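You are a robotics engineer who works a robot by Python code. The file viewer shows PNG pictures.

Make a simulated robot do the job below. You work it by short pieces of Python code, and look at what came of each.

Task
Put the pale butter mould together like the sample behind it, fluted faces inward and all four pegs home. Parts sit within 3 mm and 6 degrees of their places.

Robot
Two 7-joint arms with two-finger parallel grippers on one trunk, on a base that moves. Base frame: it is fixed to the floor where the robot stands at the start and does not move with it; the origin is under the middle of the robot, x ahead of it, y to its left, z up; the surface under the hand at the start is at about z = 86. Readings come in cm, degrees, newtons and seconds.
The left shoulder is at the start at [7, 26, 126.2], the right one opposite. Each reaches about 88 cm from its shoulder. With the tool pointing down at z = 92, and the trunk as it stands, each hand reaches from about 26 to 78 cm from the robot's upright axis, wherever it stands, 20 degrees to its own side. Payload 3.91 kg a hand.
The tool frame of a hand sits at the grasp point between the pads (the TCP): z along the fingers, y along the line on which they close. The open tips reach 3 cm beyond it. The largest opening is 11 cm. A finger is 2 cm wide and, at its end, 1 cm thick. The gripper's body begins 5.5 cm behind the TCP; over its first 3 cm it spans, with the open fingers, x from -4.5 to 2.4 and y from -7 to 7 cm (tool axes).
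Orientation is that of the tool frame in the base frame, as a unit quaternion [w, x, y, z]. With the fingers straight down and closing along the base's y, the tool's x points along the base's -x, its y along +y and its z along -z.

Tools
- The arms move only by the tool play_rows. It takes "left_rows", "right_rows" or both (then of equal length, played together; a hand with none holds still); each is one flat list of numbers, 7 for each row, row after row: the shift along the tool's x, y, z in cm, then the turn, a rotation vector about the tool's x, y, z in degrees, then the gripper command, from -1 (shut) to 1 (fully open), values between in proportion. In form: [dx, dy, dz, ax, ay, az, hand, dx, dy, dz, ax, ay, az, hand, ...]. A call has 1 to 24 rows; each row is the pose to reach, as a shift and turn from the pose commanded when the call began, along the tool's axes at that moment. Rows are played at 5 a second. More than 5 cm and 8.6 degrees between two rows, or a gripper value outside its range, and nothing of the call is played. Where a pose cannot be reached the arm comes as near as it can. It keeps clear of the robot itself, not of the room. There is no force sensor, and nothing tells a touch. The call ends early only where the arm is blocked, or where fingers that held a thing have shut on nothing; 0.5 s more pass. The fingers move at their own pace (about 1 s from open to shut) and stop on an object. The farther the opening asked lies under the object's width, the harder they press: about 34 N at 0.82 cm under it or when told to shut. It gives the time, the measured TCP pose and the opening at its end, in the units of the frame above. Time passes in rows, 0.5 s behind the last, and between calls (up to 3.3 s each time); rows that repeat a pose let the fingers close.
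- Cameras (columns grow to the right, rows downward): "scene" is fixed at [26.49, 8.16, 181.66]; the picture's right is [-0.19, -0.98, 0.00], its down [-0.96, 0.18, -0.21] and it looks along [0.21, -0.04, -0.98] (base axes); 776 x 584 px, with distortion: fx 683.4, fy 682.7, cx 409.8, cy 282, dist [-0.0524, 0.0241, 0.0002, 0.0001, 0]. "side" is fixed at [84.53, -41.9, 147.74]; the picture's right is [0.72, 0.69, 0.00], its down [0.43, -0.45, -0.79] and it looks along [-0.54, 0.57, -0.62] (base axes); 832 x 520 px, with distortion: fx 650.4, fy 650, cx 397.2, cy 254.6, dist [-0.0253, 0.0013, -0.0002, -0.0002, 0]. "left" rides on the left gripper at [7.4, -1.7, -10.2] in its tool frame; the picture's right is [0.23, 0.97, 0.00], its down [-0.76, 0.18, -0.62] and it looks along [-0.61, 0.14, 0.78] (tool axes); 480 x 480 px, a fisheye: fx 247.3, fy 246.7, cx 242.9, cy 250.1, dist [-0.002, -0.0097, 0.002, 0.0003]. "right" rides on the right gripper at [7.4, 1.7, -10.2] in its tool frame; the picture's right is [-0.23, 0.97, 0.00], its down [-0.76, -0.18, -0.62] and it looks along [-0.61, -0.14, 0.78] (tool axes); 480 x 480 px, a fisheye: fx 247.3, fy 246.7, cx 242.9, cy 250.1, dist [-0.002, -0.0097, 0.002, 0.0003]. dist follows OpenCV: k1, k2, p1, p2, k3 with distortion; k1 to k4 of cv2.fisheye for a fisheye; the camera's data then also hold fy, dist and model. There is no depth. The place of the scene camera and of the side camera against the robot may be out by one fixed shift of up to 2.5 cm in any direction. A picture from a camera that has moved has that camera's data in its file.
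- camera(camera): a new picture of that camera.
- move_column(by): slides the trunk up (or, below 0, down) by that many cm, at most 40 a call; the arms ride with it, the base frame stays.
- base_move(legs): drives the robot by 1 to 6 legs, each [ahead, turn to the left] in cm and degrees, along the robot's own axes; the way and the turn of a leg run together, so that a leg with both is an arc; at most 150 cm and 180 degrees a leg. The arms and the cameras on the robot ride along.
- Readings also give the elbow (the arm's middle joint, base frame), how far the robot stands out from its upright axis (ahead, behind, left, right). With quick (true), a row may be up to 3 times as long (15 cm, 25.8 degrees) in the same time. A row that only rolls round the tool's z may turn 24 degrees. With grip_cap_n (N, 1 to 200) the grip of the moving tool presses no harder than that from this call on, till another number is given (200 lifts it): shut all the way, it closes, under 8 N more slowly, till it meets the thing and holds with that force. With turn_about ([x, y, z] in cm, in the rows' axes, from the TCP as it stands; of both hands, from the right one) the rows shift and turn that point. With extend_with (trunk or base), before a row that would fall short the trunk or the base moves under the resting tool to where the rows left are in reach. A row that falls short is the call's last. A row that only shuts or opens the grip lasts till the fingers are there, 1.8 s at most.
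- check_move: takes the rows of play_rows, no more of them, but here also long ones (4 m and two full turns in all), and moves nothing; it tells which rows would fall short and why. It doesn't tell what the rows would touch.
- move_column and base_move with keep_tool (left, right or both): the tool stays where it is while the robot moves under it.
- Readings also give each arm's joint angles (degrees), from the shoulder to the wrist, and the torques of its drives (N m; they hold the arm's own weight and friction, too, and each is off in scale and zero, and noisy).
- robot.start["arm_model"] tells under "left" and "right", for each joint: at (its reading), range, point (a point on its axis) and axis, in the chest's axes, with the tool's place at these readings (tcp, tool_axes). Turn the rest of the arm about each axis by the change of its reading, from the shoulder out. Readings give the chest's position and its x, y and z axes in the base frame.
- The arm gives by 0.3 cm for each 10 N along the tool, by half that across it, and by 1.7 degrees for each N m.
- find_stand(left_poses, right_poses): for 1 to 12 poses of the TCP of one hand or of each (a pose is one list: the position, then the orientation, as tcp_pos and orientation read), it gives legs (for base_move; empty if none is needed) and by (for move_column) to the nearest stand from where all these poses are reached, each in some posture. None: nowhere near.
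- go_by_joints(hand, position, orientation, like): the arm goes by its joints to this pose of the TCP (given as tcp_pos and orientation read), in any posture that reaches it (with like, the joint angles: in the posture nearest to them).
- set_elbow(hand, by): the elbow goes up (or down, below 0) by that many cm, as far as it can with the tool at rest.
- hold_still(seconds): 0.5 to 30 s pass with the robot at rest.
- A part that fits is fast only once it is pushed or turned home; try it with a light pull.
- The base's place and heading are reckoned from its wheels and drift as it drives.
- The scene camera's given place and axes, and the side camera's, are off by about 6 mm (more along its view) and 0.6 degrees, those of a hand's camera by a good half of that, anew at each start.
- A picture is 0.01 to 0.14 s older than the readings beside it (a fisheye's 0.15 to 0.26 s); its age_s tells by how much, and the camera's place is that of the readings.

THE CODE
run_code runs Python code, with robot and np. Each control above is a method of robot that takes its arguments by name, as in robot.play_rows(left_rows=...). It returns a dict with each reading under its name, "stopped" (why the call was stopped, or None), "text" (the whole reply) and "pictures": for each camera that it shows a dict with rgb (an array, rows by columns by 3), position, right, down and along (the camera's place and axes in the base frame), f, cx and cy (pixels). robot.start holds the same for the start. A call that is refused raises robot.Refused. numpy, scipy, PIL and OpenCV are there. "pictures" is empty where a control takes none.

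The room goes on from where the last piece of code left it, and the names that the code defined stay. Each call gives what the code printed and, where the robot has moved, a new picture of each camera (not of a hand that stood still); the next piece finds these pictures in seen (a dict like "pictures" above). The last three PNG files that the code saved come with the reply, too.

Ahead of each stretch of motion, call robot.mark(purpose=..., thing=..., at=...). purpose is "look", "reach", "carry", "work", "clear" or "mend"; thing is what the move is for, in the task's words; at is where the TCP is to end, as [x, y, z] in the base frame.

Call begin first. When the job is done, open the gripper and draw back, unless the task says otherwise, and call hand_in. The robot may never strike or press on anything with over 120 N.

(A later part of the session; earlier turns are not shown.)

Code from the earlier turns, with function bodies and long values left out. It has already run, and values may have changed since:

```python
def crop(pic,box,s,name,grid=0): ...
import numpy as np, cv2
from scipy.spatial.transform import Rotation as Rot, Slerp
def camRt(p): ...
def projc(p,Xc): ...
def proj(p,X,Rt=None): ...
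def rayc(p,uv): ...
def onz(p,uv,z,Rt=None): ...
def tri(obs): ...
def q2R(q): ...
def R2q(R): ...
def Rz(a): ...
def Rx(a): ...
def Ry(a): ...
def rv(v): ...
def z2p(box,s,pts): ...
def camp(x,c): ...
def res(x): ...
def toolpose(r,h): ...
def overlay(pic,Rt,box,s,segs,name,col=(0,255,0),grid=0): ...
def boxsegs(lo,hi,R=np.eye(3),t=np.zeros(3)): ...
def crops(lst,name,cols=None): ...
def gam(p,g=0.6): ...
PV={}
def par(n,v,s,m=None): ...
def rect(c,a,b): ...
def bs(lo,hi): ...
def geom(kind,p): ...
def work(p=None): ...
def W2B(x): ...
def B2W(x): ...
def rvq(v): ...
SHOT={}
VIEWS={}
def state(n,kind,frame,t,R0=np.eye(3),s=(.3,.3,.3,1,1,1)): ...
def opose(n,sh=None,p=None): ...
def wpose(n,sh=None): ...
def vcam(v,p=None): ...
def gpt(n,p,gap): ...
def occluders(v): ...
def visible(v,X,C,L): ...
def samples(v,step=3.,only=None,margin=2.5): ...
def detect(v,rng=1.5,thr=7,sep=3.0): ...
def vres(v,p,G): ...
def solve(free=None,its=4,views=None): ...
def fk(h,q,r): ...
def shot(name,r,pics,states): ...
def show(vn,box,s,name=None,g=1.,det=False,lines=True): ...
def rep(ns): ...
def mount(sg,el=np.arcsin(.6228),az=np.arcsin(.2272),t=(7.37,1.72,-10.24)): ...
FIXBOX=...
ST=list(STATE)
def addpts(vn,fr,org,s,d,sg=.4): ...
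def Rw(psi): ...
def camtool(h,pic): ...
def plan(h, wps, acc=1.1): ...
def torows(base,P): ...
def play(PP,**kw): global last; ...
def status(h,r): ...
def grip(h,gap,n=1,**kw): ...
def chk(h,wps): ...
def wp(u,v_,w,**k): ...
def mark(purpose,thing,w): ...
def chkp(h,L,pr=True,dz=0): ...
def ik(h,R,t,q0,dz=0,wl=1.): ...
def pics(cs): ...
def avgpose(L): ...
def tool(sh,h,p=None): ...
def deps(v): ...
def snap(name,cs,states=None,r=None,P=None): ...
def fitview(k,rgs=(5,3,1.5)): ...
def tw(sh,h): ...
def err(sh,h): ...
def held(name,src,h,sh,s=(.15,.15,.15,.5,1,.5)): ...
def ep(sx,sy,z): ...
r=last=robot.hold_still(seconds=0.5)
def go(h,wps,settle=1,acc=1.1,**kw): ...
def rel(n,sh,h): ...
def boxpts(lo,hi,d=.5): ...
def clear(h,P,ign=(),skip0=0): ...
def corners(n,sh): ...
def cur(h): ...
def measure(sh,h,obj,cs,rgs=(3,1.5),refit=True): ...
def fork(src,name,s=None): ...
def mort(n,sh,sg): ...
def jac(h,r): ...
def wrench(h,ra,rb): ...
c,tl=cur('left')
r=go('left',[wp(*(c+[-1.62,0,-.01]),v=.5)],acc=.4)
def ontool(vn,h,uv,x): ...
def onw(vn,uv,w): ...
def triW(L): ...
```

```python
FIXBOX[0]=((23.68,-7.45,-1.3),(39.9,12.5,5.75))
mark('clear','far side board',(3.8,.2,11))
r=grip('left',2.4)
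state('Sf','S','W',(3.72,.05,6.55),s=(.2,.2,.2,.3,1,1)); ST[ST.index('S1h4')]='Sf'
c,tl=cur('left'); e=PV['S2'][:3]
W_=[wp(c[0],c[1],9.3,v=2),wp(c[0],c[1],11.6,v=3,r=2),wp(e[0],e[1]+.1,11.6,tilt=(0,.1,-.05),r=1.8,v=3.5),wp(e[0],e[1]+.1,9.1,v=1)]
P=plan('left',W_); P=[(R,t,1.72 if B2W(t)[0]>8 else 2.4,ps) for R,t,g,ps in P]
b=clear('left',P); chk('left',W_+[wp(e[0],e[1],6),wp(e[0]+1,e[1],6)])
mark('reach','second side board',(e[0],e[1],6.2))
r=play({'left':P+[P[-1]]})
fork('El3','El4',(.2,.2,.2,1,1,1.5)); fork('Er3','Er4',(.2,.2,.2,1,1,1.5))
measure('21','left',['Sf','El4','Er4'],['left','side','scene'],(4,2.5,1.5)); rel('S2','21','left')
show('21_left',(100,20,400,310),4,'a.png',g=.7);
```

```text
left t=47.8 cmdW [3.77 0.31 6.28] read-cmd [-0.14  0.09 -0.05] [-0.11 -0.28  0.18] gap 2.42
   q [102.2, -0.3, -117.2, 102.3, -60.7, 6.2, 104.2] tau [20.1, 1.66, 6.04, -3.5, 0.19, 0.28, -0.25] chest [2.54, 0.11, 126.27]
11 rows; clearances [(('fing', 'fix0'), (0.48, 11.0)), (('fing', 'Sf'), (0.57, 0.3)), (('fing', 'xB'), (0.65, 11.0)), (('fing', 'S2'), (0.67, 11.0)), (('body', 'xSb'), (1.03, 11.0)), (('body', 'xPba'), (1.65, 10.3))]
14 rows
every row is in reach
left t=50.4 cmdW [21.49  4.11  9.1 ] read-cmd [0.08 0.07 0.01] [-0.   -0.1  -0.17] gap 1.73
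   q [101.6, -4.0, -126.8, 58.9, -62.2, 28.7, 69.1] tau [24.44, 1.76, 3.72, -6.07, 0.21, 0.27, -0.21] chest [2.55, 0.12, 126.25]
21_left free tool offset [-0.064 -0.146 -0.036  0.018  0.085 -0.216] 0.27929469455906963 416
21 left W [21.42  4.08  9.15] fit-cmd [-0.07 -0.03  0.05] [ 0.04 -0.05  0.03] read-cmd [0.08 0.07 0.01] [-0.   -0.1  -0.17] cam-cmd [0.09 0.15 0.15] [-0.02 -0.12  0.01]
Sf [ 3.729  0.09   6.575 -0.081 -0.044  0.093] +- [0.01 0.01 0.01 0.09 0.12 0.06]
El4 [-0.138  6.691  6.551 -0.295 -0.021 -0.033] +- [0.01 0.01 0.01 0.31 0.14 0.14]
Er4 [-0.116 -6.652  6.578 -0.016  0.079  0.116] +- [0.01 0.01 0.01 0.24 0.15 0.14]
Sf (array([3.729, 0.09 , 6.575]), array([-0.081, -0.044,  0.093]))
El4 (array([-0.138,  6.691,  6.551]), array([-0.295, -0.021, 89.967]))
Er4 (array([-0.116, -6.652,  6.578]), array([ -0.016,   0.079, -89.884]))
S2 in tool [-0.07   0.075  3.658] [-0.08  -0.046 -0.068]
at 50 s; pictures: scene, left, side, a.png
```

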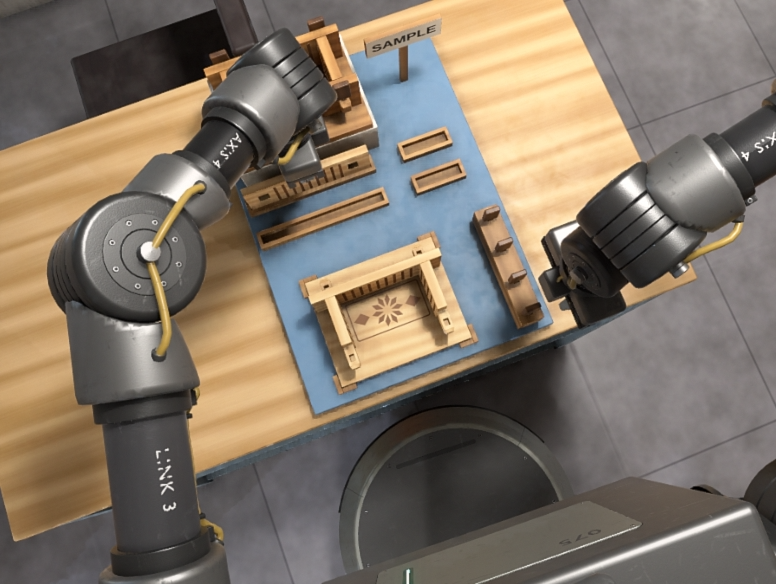

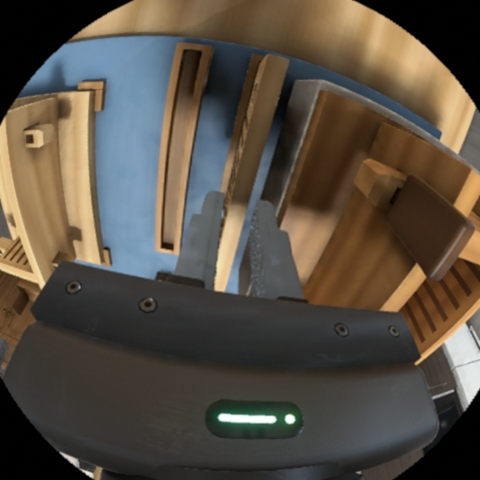

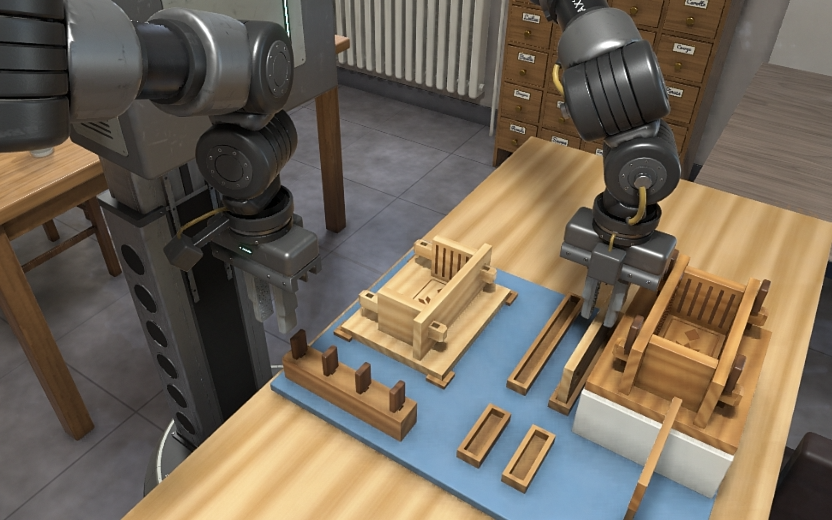

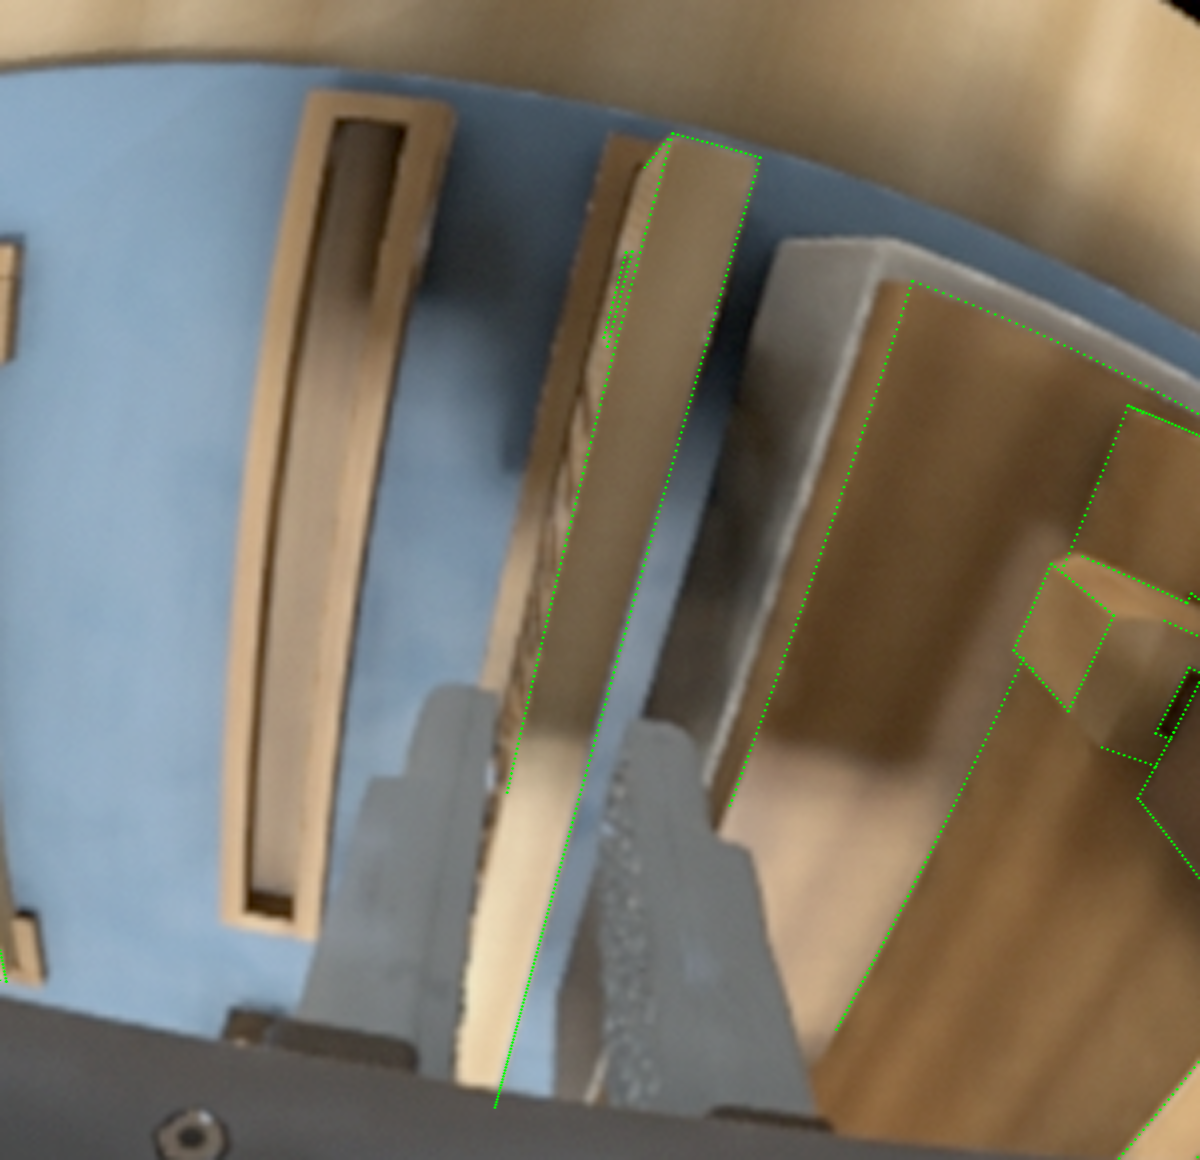

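```python
c,tl=cur('left'); r0=last
r=go('left',[wp(*(c+[0.01,-.05,-2.9]),v=.9)],settle=0); wrench('left',r0,r)
assert abs(B2W(toolpose(r,'left')[1])[2]-6.2)<.3
r=grip('left',0,2)
snap('22',['left','side','scene']); V=['22_left','22_side','22_scene']; VIEWS['22_left']['skip'].add('S2'); fitview('22_left',(3,1.5)); tw('22','left'); rel('S2','22','left')
held('S2h','S2','left','22',s=(.1,.03,.1,.25,.3,.25)); SHOT['22']['states']=list(ST)
for rg in (2.5,1.5):
    for k in V: detect(VIEWS[k],{'S2h':rg})
    solve(['S2h','t_22_left'],3,V)
rep(['S2h']); print(wpose('S2h','22'))
c,tl=cur('left')
W_=[wp(c[0],c[1],c[2]+1.7,v=1.),wp(c[0]-.3,c[1],c[2]+3.5,v=1.8,r=1.5),wp(13,3.5,15.6,psi=-112,v=2.8,r=4),wp(-8.2,.05,15.6,psi=-270,tilt=(0,0,0),v=3,r=1.2),wp(-8.1,.05,10,v=2.2,r=1),wp(-7.8,.05,7.6,v=1)]
P=plan('left',W_,.8); b=clear('left',P,skip0=9)
def torows(base,P):
    R0,t0=base; rows=[]; prev=np.zeros(3)
    for R,t,g,_ in P:
        v=Rot.from_matrix(R0.T@R).as_rotvec(degrees=True); n=np.linalg.norm(v)
        if n>90:
            v2=v*(n-360)/n
            if np.linalg.norm(v2-prev)<np.linalg.norm(v-prev): v=v2
        prev=v; rows+=[float(x) for x in np.r_[R0.T@(t-t0),v,np.clip(g/5.5-1,-1,1)]]
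    return rows
chk('left',W_)
```

```text
left t=51.8 cmdW [21.5   4.06  6.2 ] read-cmd [-0.05 -0.14  0.01] [-0.   -0.1  -0.17] gap 1.73
   q [98.4, -4.6, -127.3, 57.4, -60.9, 26.7, 69.0] tau [24.95, 2.07, 4.02, -5.72, 0.18, 0.42, -0.24] chest [2.55, 0.1, 126.25]
dtau [ 0.51  0.31  0.3   0.35 -0.03  0.15 -0.03] F on tool [ 0.97 -0.31 -1.24  0.1   0.03  0.03] res [-0.08 -0.35 -0.06 -0.24 -0.02  0.01 -0.  ]
left t=52.8 cmdW [21.5   4.06  6.2 ] read-cmd [-0.01 -0.13 -0.01] [-0.01 -0.26 -0.17] gap 1.12
   q [98.3, -4.6, -127.3, 57.4, -60.8, 26.7, 69.1] tau [25.06, 1.47, 4.16, -5.17, 0.05, 0.58, -0.22] chest [2.56, 0.11, 126.25]
22_left free tool offset [-0.06  -0.053 -0.071 -0.006  0.11  -0.168] 0.3340389072004619 319
22 left W [21.34  3.93  6.09] fit-cmd [-0.16 -0.13 -0.11] [ 0.12 -0.15  0.06] read-cmd [-0.01 -0.13 -0.01] [-0.01 -0.26 -0.17] cam-cmd [-0.06 -0.01 -0.08] [ 0.01 -0.13 -0.05]
S2 in tool [0.08  0.146 0.592] [ 0.022 -0.126 -0.043]
S2h [ 0.085 -0.007  0.602 -0.146 -0.171 -0.035] +- [0.01 0.01 0.03 0.13 0.15 0.04]
(array([21.337,  4.015,  5.485]), array([-0.082, -0.202,  0.035]))
32 rows; clearances [(('S2h', 'B'), (0.42, 32.0)), (('S2h', 'El4'), (0.69, 32.0)), (('S2h', 'Er4'), (0.7, 32.0)), (('body', 'xSb'), (1.33, 3.3)), (('fing', 'fix0'), (1.72, 3.3)), (('S2h', 'fix5'), (1.78, 32.0)), (('body', 'xPba'), (1.8, 3.3)), (('S2h', 'Sf'), (1.8, 9.3)), (('S2h', 'fix3'), (1.87, 3.3)), (('fing', 'xB'), (1.96, 3.3)), (('S2h', 'fix0'), (1.97, 3.3))]
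32 rows
every row is in reach
at 53 s; pictures: scene, left, side
```

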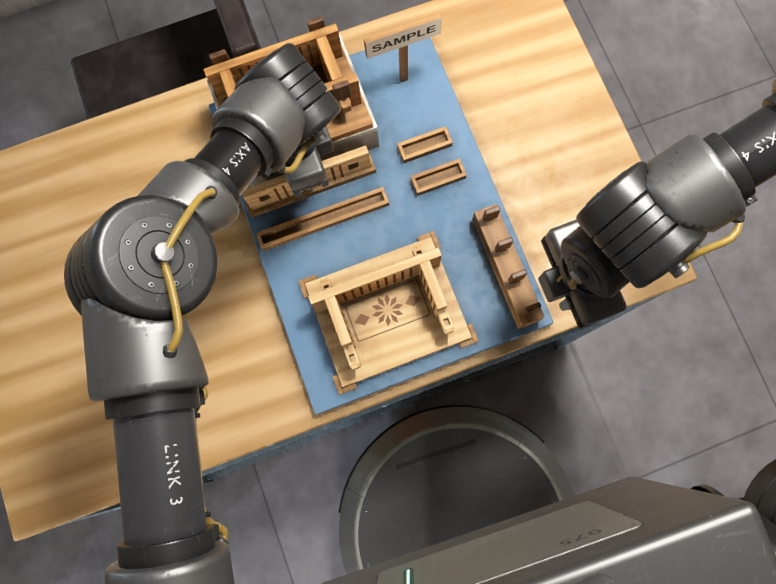

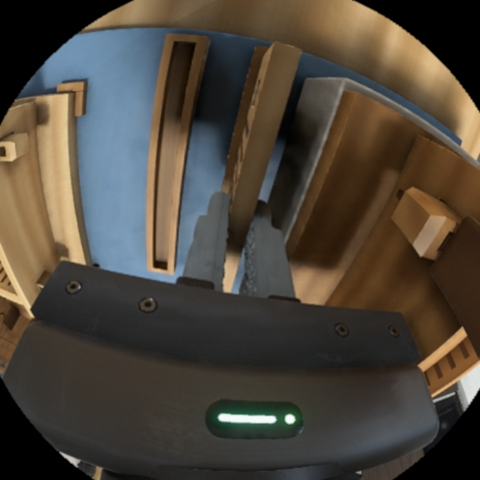

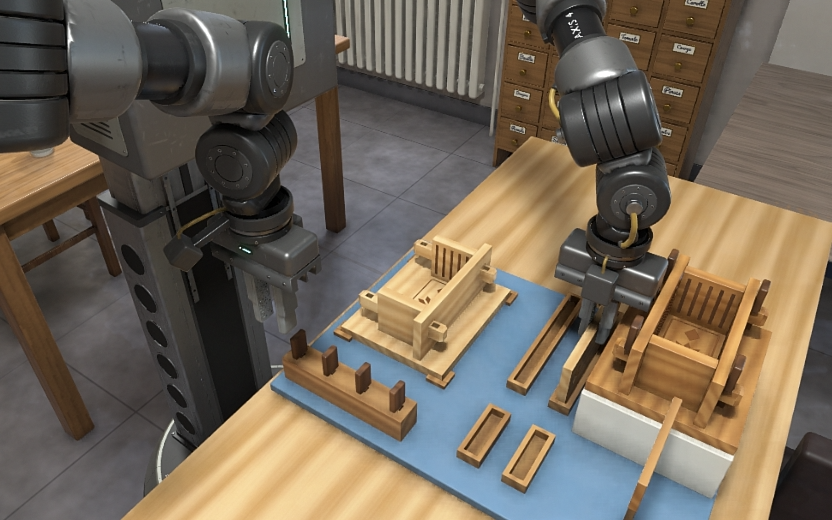

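```python
W_[3]=wp(-8.3,.18,15.6,psi=-270,tilt=(0,0,0),v=3,r=1.2); W_[4]=wp(-8.2,.18,10,v=2.2,r=1); W_[5]=wp(-7.8,.18,7.55,v=1)
mark('carry','side board onto the near tenons',(-3.85,0.1,7.15))
r=go('left',W_,acc=.8)
measure('23','left',['S2h'],['left','side','scene','right'],(4,2.5,1.5)); mort('S2h','23',-1)
show('23_left',(20,0,400,310),4,'a.png'); show('23_side',(340,200,520,380),6,'b.png'); show('23_scene',(290,230,490,410),6,'c.png');
```

```text
left t=56.5 cmdW [ 3.32  1.99 15.6 ] read-cmd [-0.06 -0.09 -0.04] [0.03 0.17 0.03] gap 1.12
   q [119.6, 0.9, -121.3, 109.5, -51.9, 18.6, 15.6] tau [19.11, 4.2, 5.33, -5.13, 0.2, 0.41, -0.17] chest [2.54, 0.09, 126.24]
left t=60.0 cmdW [-7.8   0.18  7.55] read-cmd [ 0.09  0.01 -0.01] [-0.07  0.09  0.02] gap 1.12
   q [112.1, -9.6, -122.3, 123.4, -48.5, 0.5, -50.4] tau [17.78, 3.53, 4.91, -2.38, 0.2, 0.28, -0.17] chest [2.54, 0.09, 126.33]
23_left free tool offset [-0.119 -0.176  0.194 -0.166  0.057 -0.11 ] 0.15801909580265064 346
23 left W [-7.9   0.04  7.65] fit-cmd [-0.1  -0.14  0.1 ] [-0.05  0.12  0.08] read-cmd [ 0.09  0.01 -0.01] [-0.07  0.09  0.02] cam-cmd [ 0.08  0.04 -0.02] [0.03 0.11 0.03]
S2h [ 0.097 -0.015  0.741  0.112 -0.325  0.057] +- [0.01 0.01 0.02 0.09 0.15 0.06]
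S2h (array([-7.886, -0.056,  6.914]), array([   0.279,    0.012, -179.979]))
Er4 tenon [-6.518 -6.665  3.733] mortise-tenon [-0.793 -0.071  0.341] bottom [-7.884 -9.209  0.326]
El4 tenon [-6.534  6.68   3.694] mortise-tenon [-0.781 -0.027  0.445] bottom [-7.89   9.162  0.415]
at 60 s; pictures: scene, left, side, a.png, b.png, c.png
```

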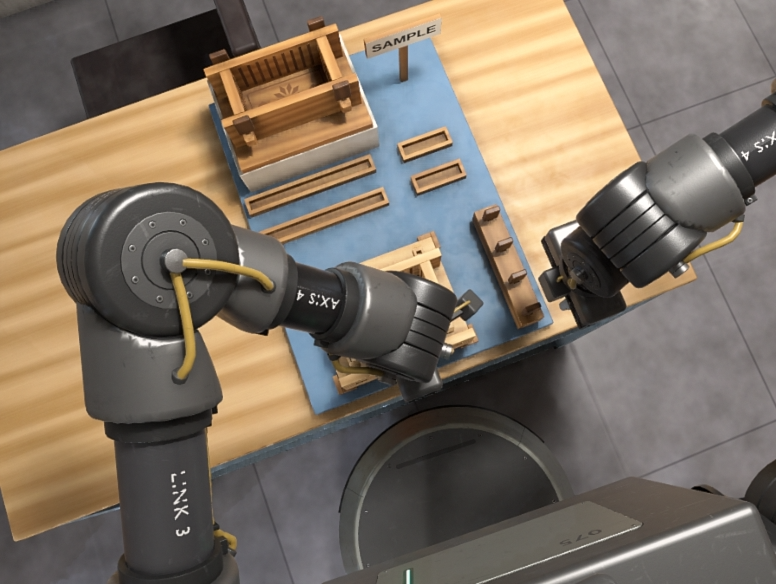

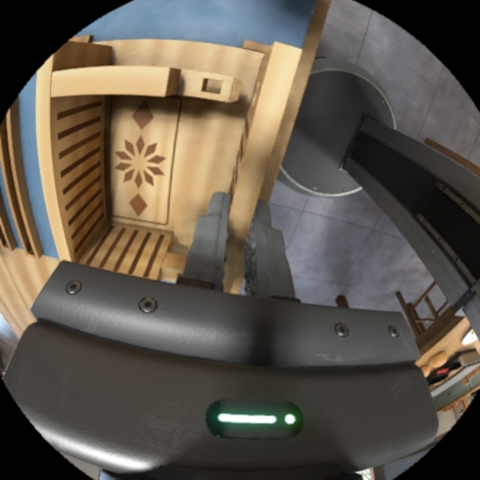

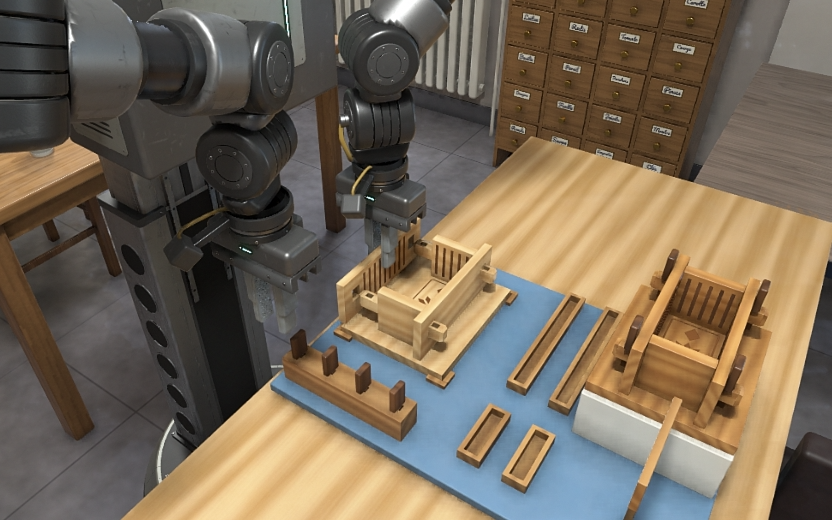

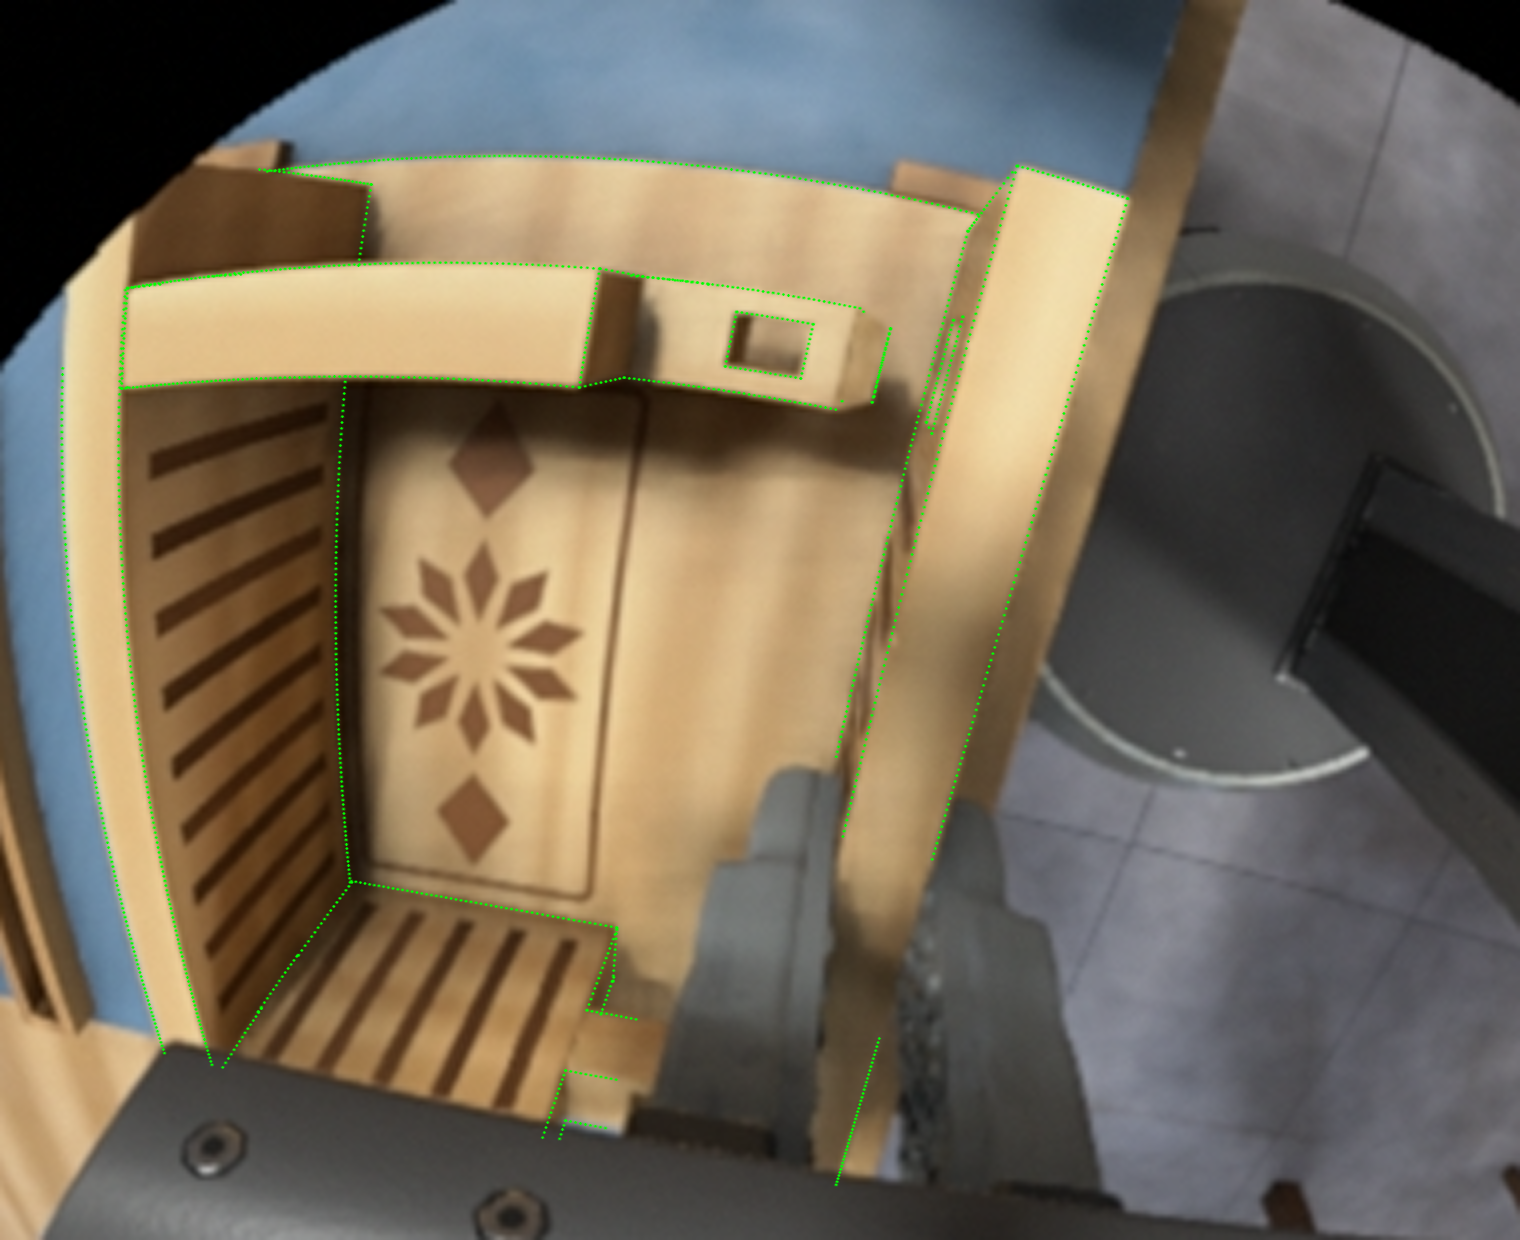

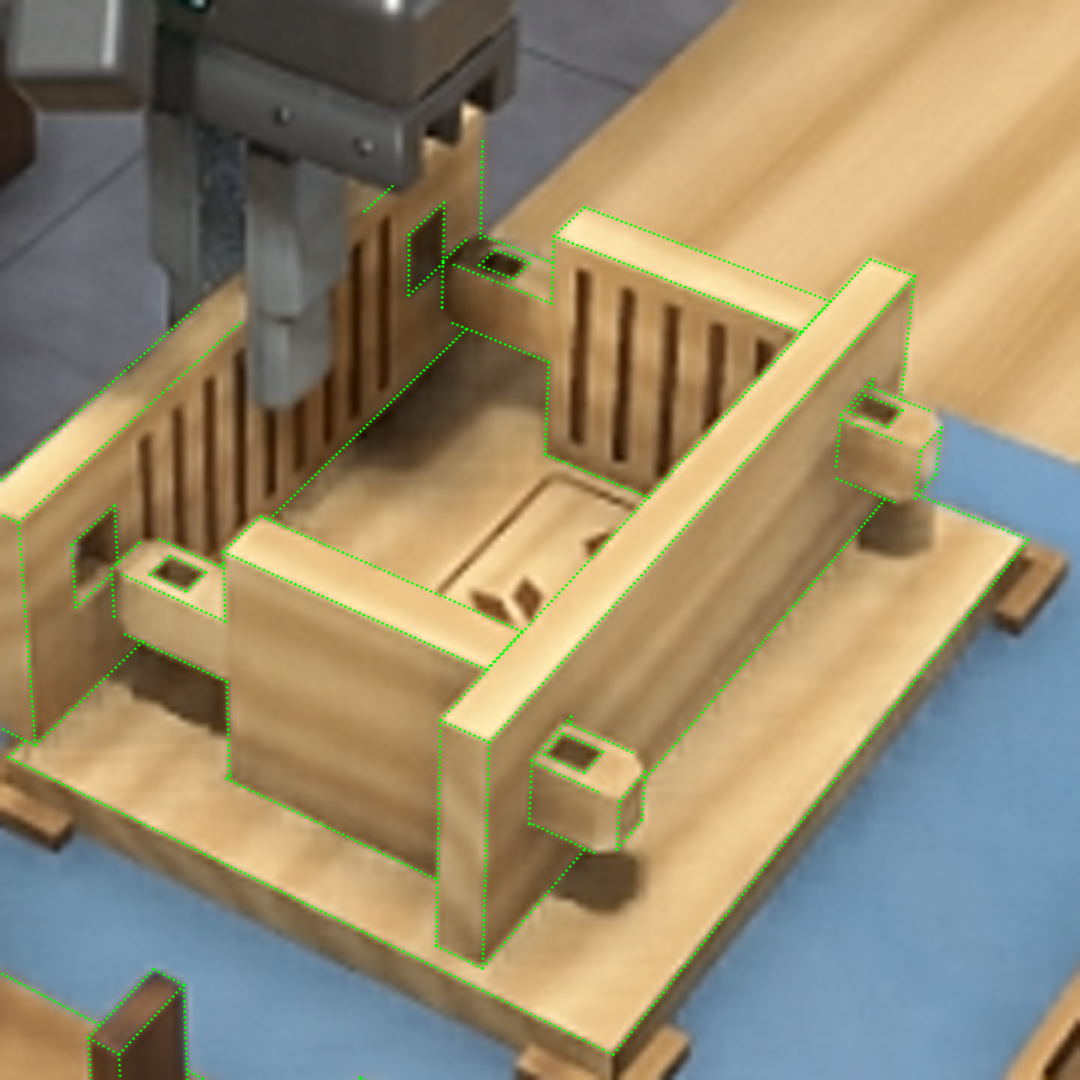

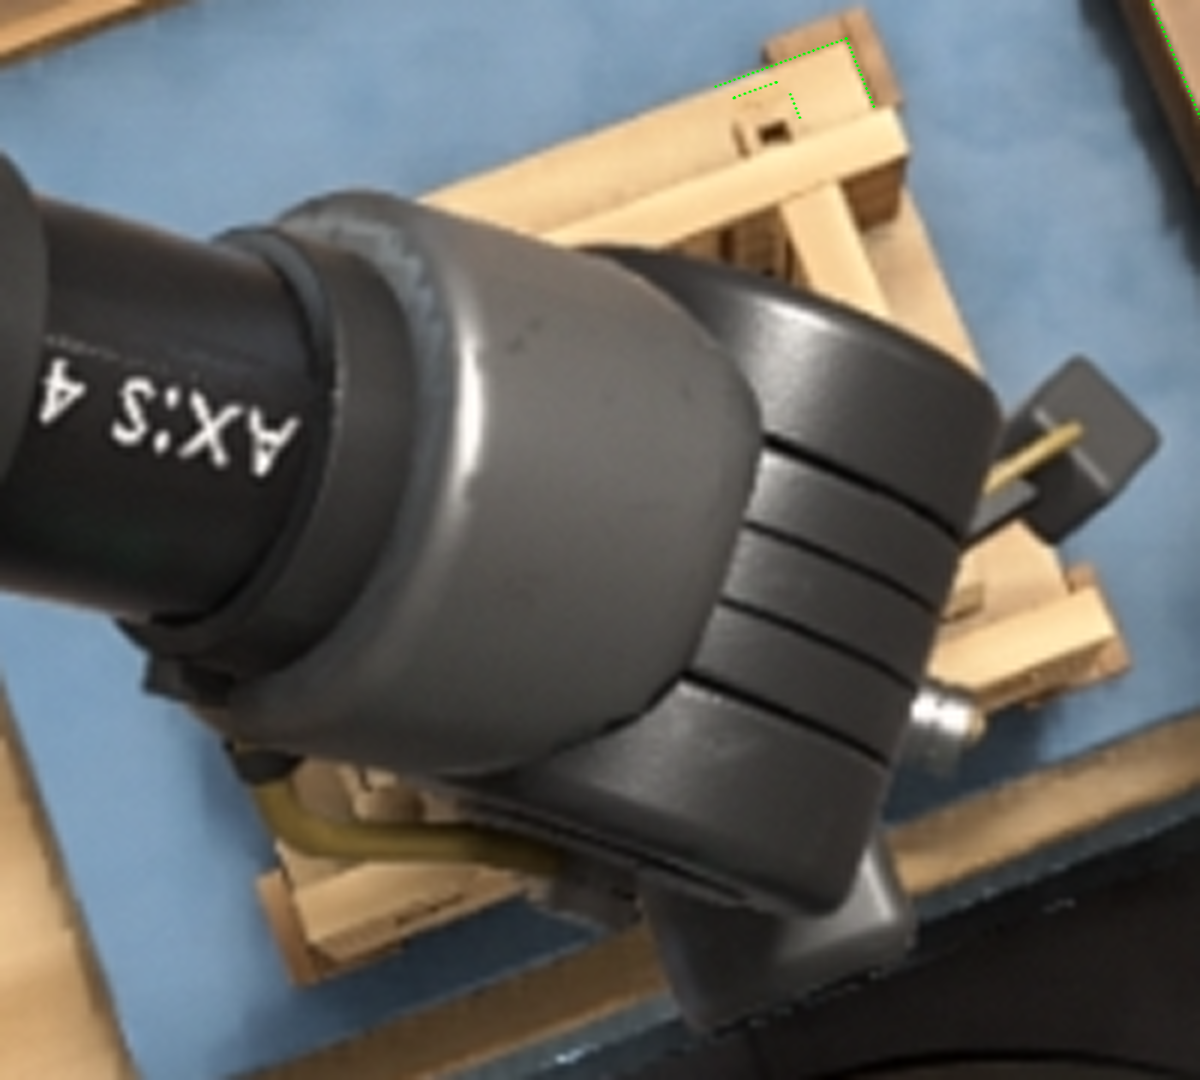

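```python
c,tl=cur('left')
mark('work','slide the side board onto the near tenons',(-3.85,0.1,7.3))
r=go('left',[wp(*(c+[.5,.05,-.31]),tilt=tl+[-.15,0,0],v=.3),wp(*(c+[1.25,.05,-.32]),v=.35)])
fork('S2h','S2h2'); fork('El4','El5',(.2,.2,.2,1,1,1.5)); fork('Er4','Er5',(.2,.2,.2,1,1,1.5))
measure('24','left',['S2h2','El5','Er5'],['left','side']); mort('S2h2','24',-1); wrench('left',SHOT['23']['r'],r)
show('24_side',(330,200,520,380),6,'b.png',lines=False);
```

```text
left t=61.3 cmdW [-6.55  0.23  7.23] read-cmd [-0.14 -0.01 -0.07] [0.08 0.09 0.02] gap 1.12
   q [111.6, -8.7, -123.2, 121.5, -48.3, 1.3, -52.9] tau [17.07, 3.97, 4.5, -3.22, 0.06, 0.27, -0.2] chest [2.53, 0.12, 126.33]
24_left free tool offset [-0.211 -0.093 -0.038  0.098  0.154  0.047] 0.0964179953371382 212
24 left W [-6.79  0.05  7.19] fit-cmd [-0.24 -0.18 -0.04] [0.11 0.26 0.04] read-cmd [-0.14 -0.01 -0.07] [0.08 0.09 0.02] cam-cmd [ 0.07 -0.16  0.15] [0.14 0.14 0.13]
S2h2 [ 0.076 -0.022  0.635  0.03  -0.237  0.05 ] +- [0.01 0.01 0.03 0.09 0.17 0.06]
El5 [-0.089  6.645  6.597  0.523 -0.159  0.189] +- [0.02 0.04 0.03 0.46 0.3  0.39]
Er5 [-0.104 -6.66   6.594 -0.196 -0.062  0.05 ] +- [0.01 0.01 0.02 0.23 0.17 0.1 ]
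S2h2 (array([-6.771, -0.028,  6.553]), array([  0.199,   0.23 , 179.988]))
El5 (array([-0.089,  6.645,  6.597]), array([ 0.523, -0.158, 90.188]))
Er5 (array([-0.104, -6.66 ,  6.594]), array([ -0.196,  -0.062, -89.95 ]))
Er5 tenon [-6.498 -6.675  3.732] mortise-tenon [ 0.288 -0.038 -0.012] bottom [-6.799 -9.191 -0.022]
El5 tenon [-6.478  6.65   3.725] mortise-tenon [0.271 0.027 0.042] bottom [-6.795  9.181  0.042]
dtau [-0.71  0.44 -0.41 -0.84 -0.14 -0.01 -0.03] F on tool [-1.98  0.56  2.2  -0.12 -0.29  0.02] res [ 0.4  -0.32 -0.14  0.32  0.01 -0.05  0.01]
at 61 s; pictures: scene, left, side, b.png
```

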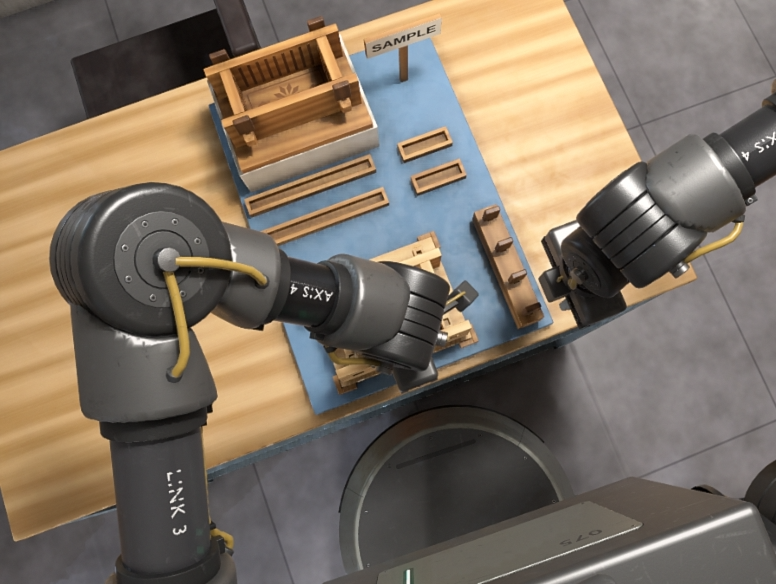

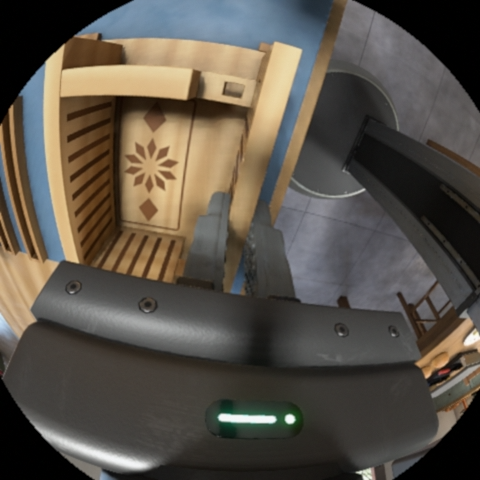

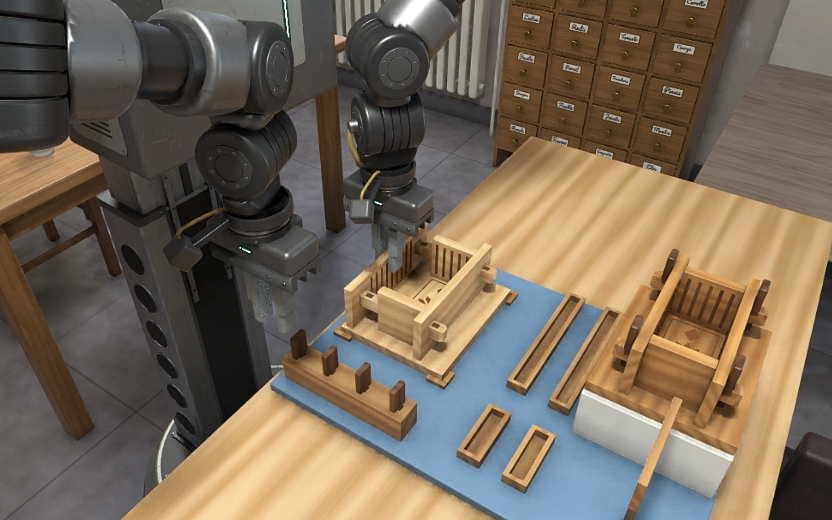

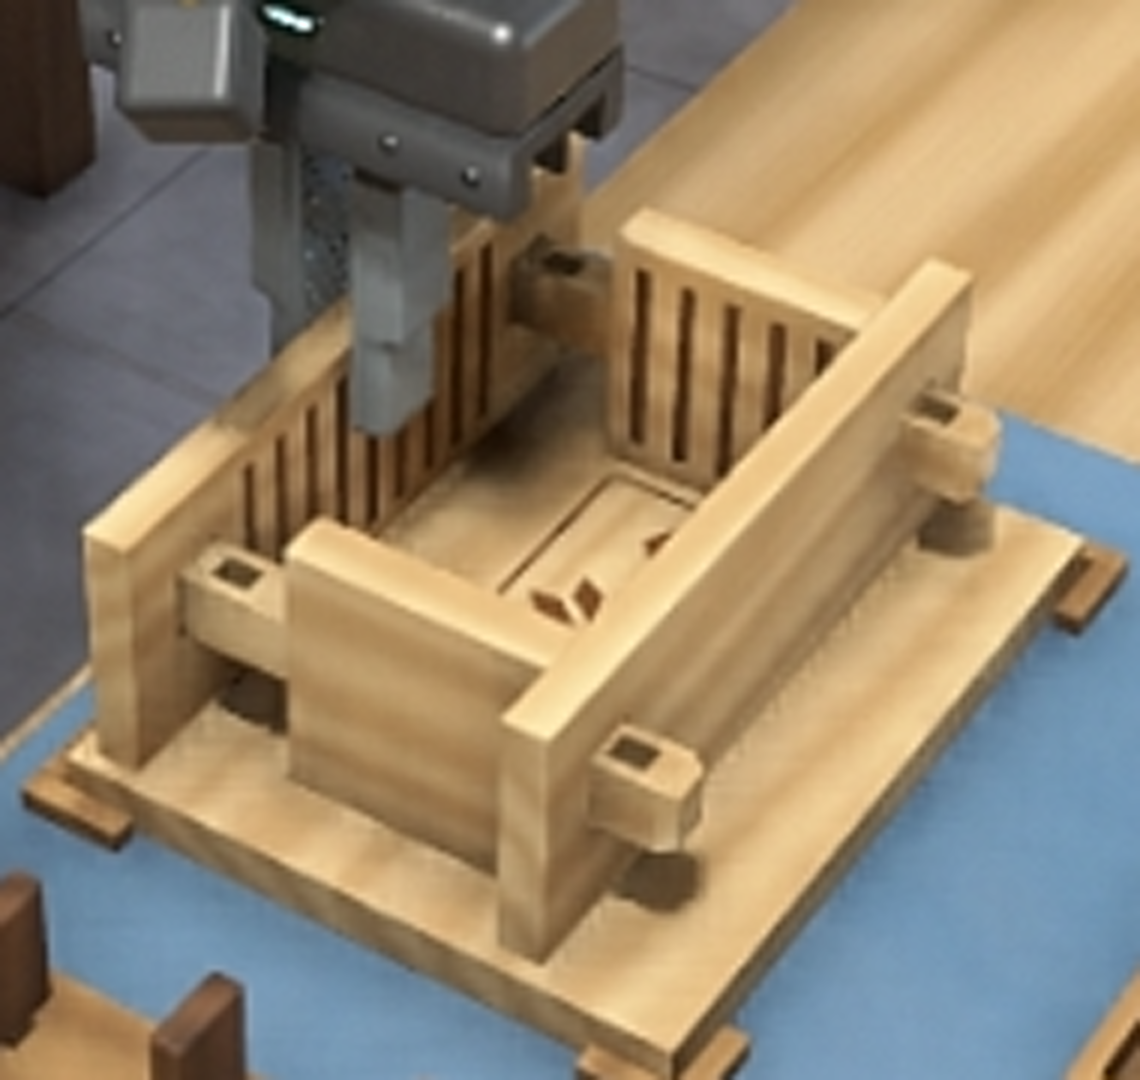

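```python
c,tl=cur('left')
r=go('left',[wp(*(c+[.4,.02,.04]),tilt=tl+[0,-.1,0],v=.4),wp(*(c+[2.88,.02,.04]),v=.5)],acc=.4)
sp=(.2,.2,.2,1,1,1.5)
fork('S2h2','S2h3'); fork('El5','El6',sp); fork('Er5','Er6',sp); fork('Sf','Sf2',(.2,.2,.2,.3,1,1))
measure('25','left',['S2h3','El6','Er6','Sf2'],['left','side']); mort('S2h3','25',-1); wrench('left',SHOT['23']['r'],r)
show('25_left',(40,20,340,290),4,'a.png',g=.8); show('25_side',(330,200,520,380),6,'b.png',lines=False);
```

```text
left t=63.1 cmdW [-3.67  0.25  7.27] read-cmd [-0.15 -0.08 -0.05] [0.09 0.35 0.02] gap 1.12
   q [111.3, -6.8, -124.3, 117.0, -48.2, 4.0, -58.5] tau [19.02, 4.38, 4.8, -3.65, 0.0, 0.23, -0.26] chest [2.53, 0.1, 126.33]
25_left free tool offset [-0.062 -0.151  0.083  0.006  0.015  0.05 ] 0.07402491375793012 97
25 left W [-3.8   0.09  7.3 ] fit-cmd [-0.13 -0.16  0.03] [ 0.01  0.54 -0.  ] read-cmd [-0.15 -0.08 -0.05] [0.09 0.35 0.02] cam-cmd [ 0.09  0.02 -0.05] [ 0.22  0.32 -0.  ]
S2h3 [ 0.076 -0.017  0.641  0.099 -0.263  0.044] +- [0.01 0.01 0.02 0.08 0.18 0.06]
El6 [-0.052  6.625  6.651  0.545 -0.398 -0.538] +- [0.08 0.12 0.11 0.55 0.55 0.58]
Er6 [ 0.052 -6.647  6.589 -0.16   0.111  0.009] +- [0.02 0.01 0.02 0.18 0.24 0.08]
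Sf2 [3.922 0.09  6.596 0.047 0.234 0.047] +- [0.01 0.01 0.02 0.09 0.12 0.06]
S2h3 (array([-3.791,  0.01 ,  6.656]), array([  0.128,   0.344, 179.953]))
El6 (array([-0.052,  6.625,  6.651]), array([ 0.543, -0.4  , 89.46 ]))
Er6 (array([ 0.052, -6.647,  6.589]), array([ -0.16 ,   0.111, -89.991]))
Sf2 (array([3.922, 0.09 , 6.596]), array([0.047, 0.234, 0.047]))
Er6 tenon [-6.35  -6.656  3.747] mortise-tenon [ 3.11  -0.023  0.084] bottom [-3.838 -9.161  0.093]
El6 tenon [-6.429  6.713  3.752] mortise-tenon [ 3.2   -0.002  0.108] bottom [-3.823  9.211  0.134]
dtau [ 1.24  0.85 -0.11 -1.27 -0.2  -0.05 -0.09] F on tool [-3.04  0.25 -2.01 -0.09 -0.4   0.08] res [-0.11 -0.1   0.16  0.38 -0.03 -0.07  0.01]
at 63 s; pictures: scene, left, side, a.png, b.png
```

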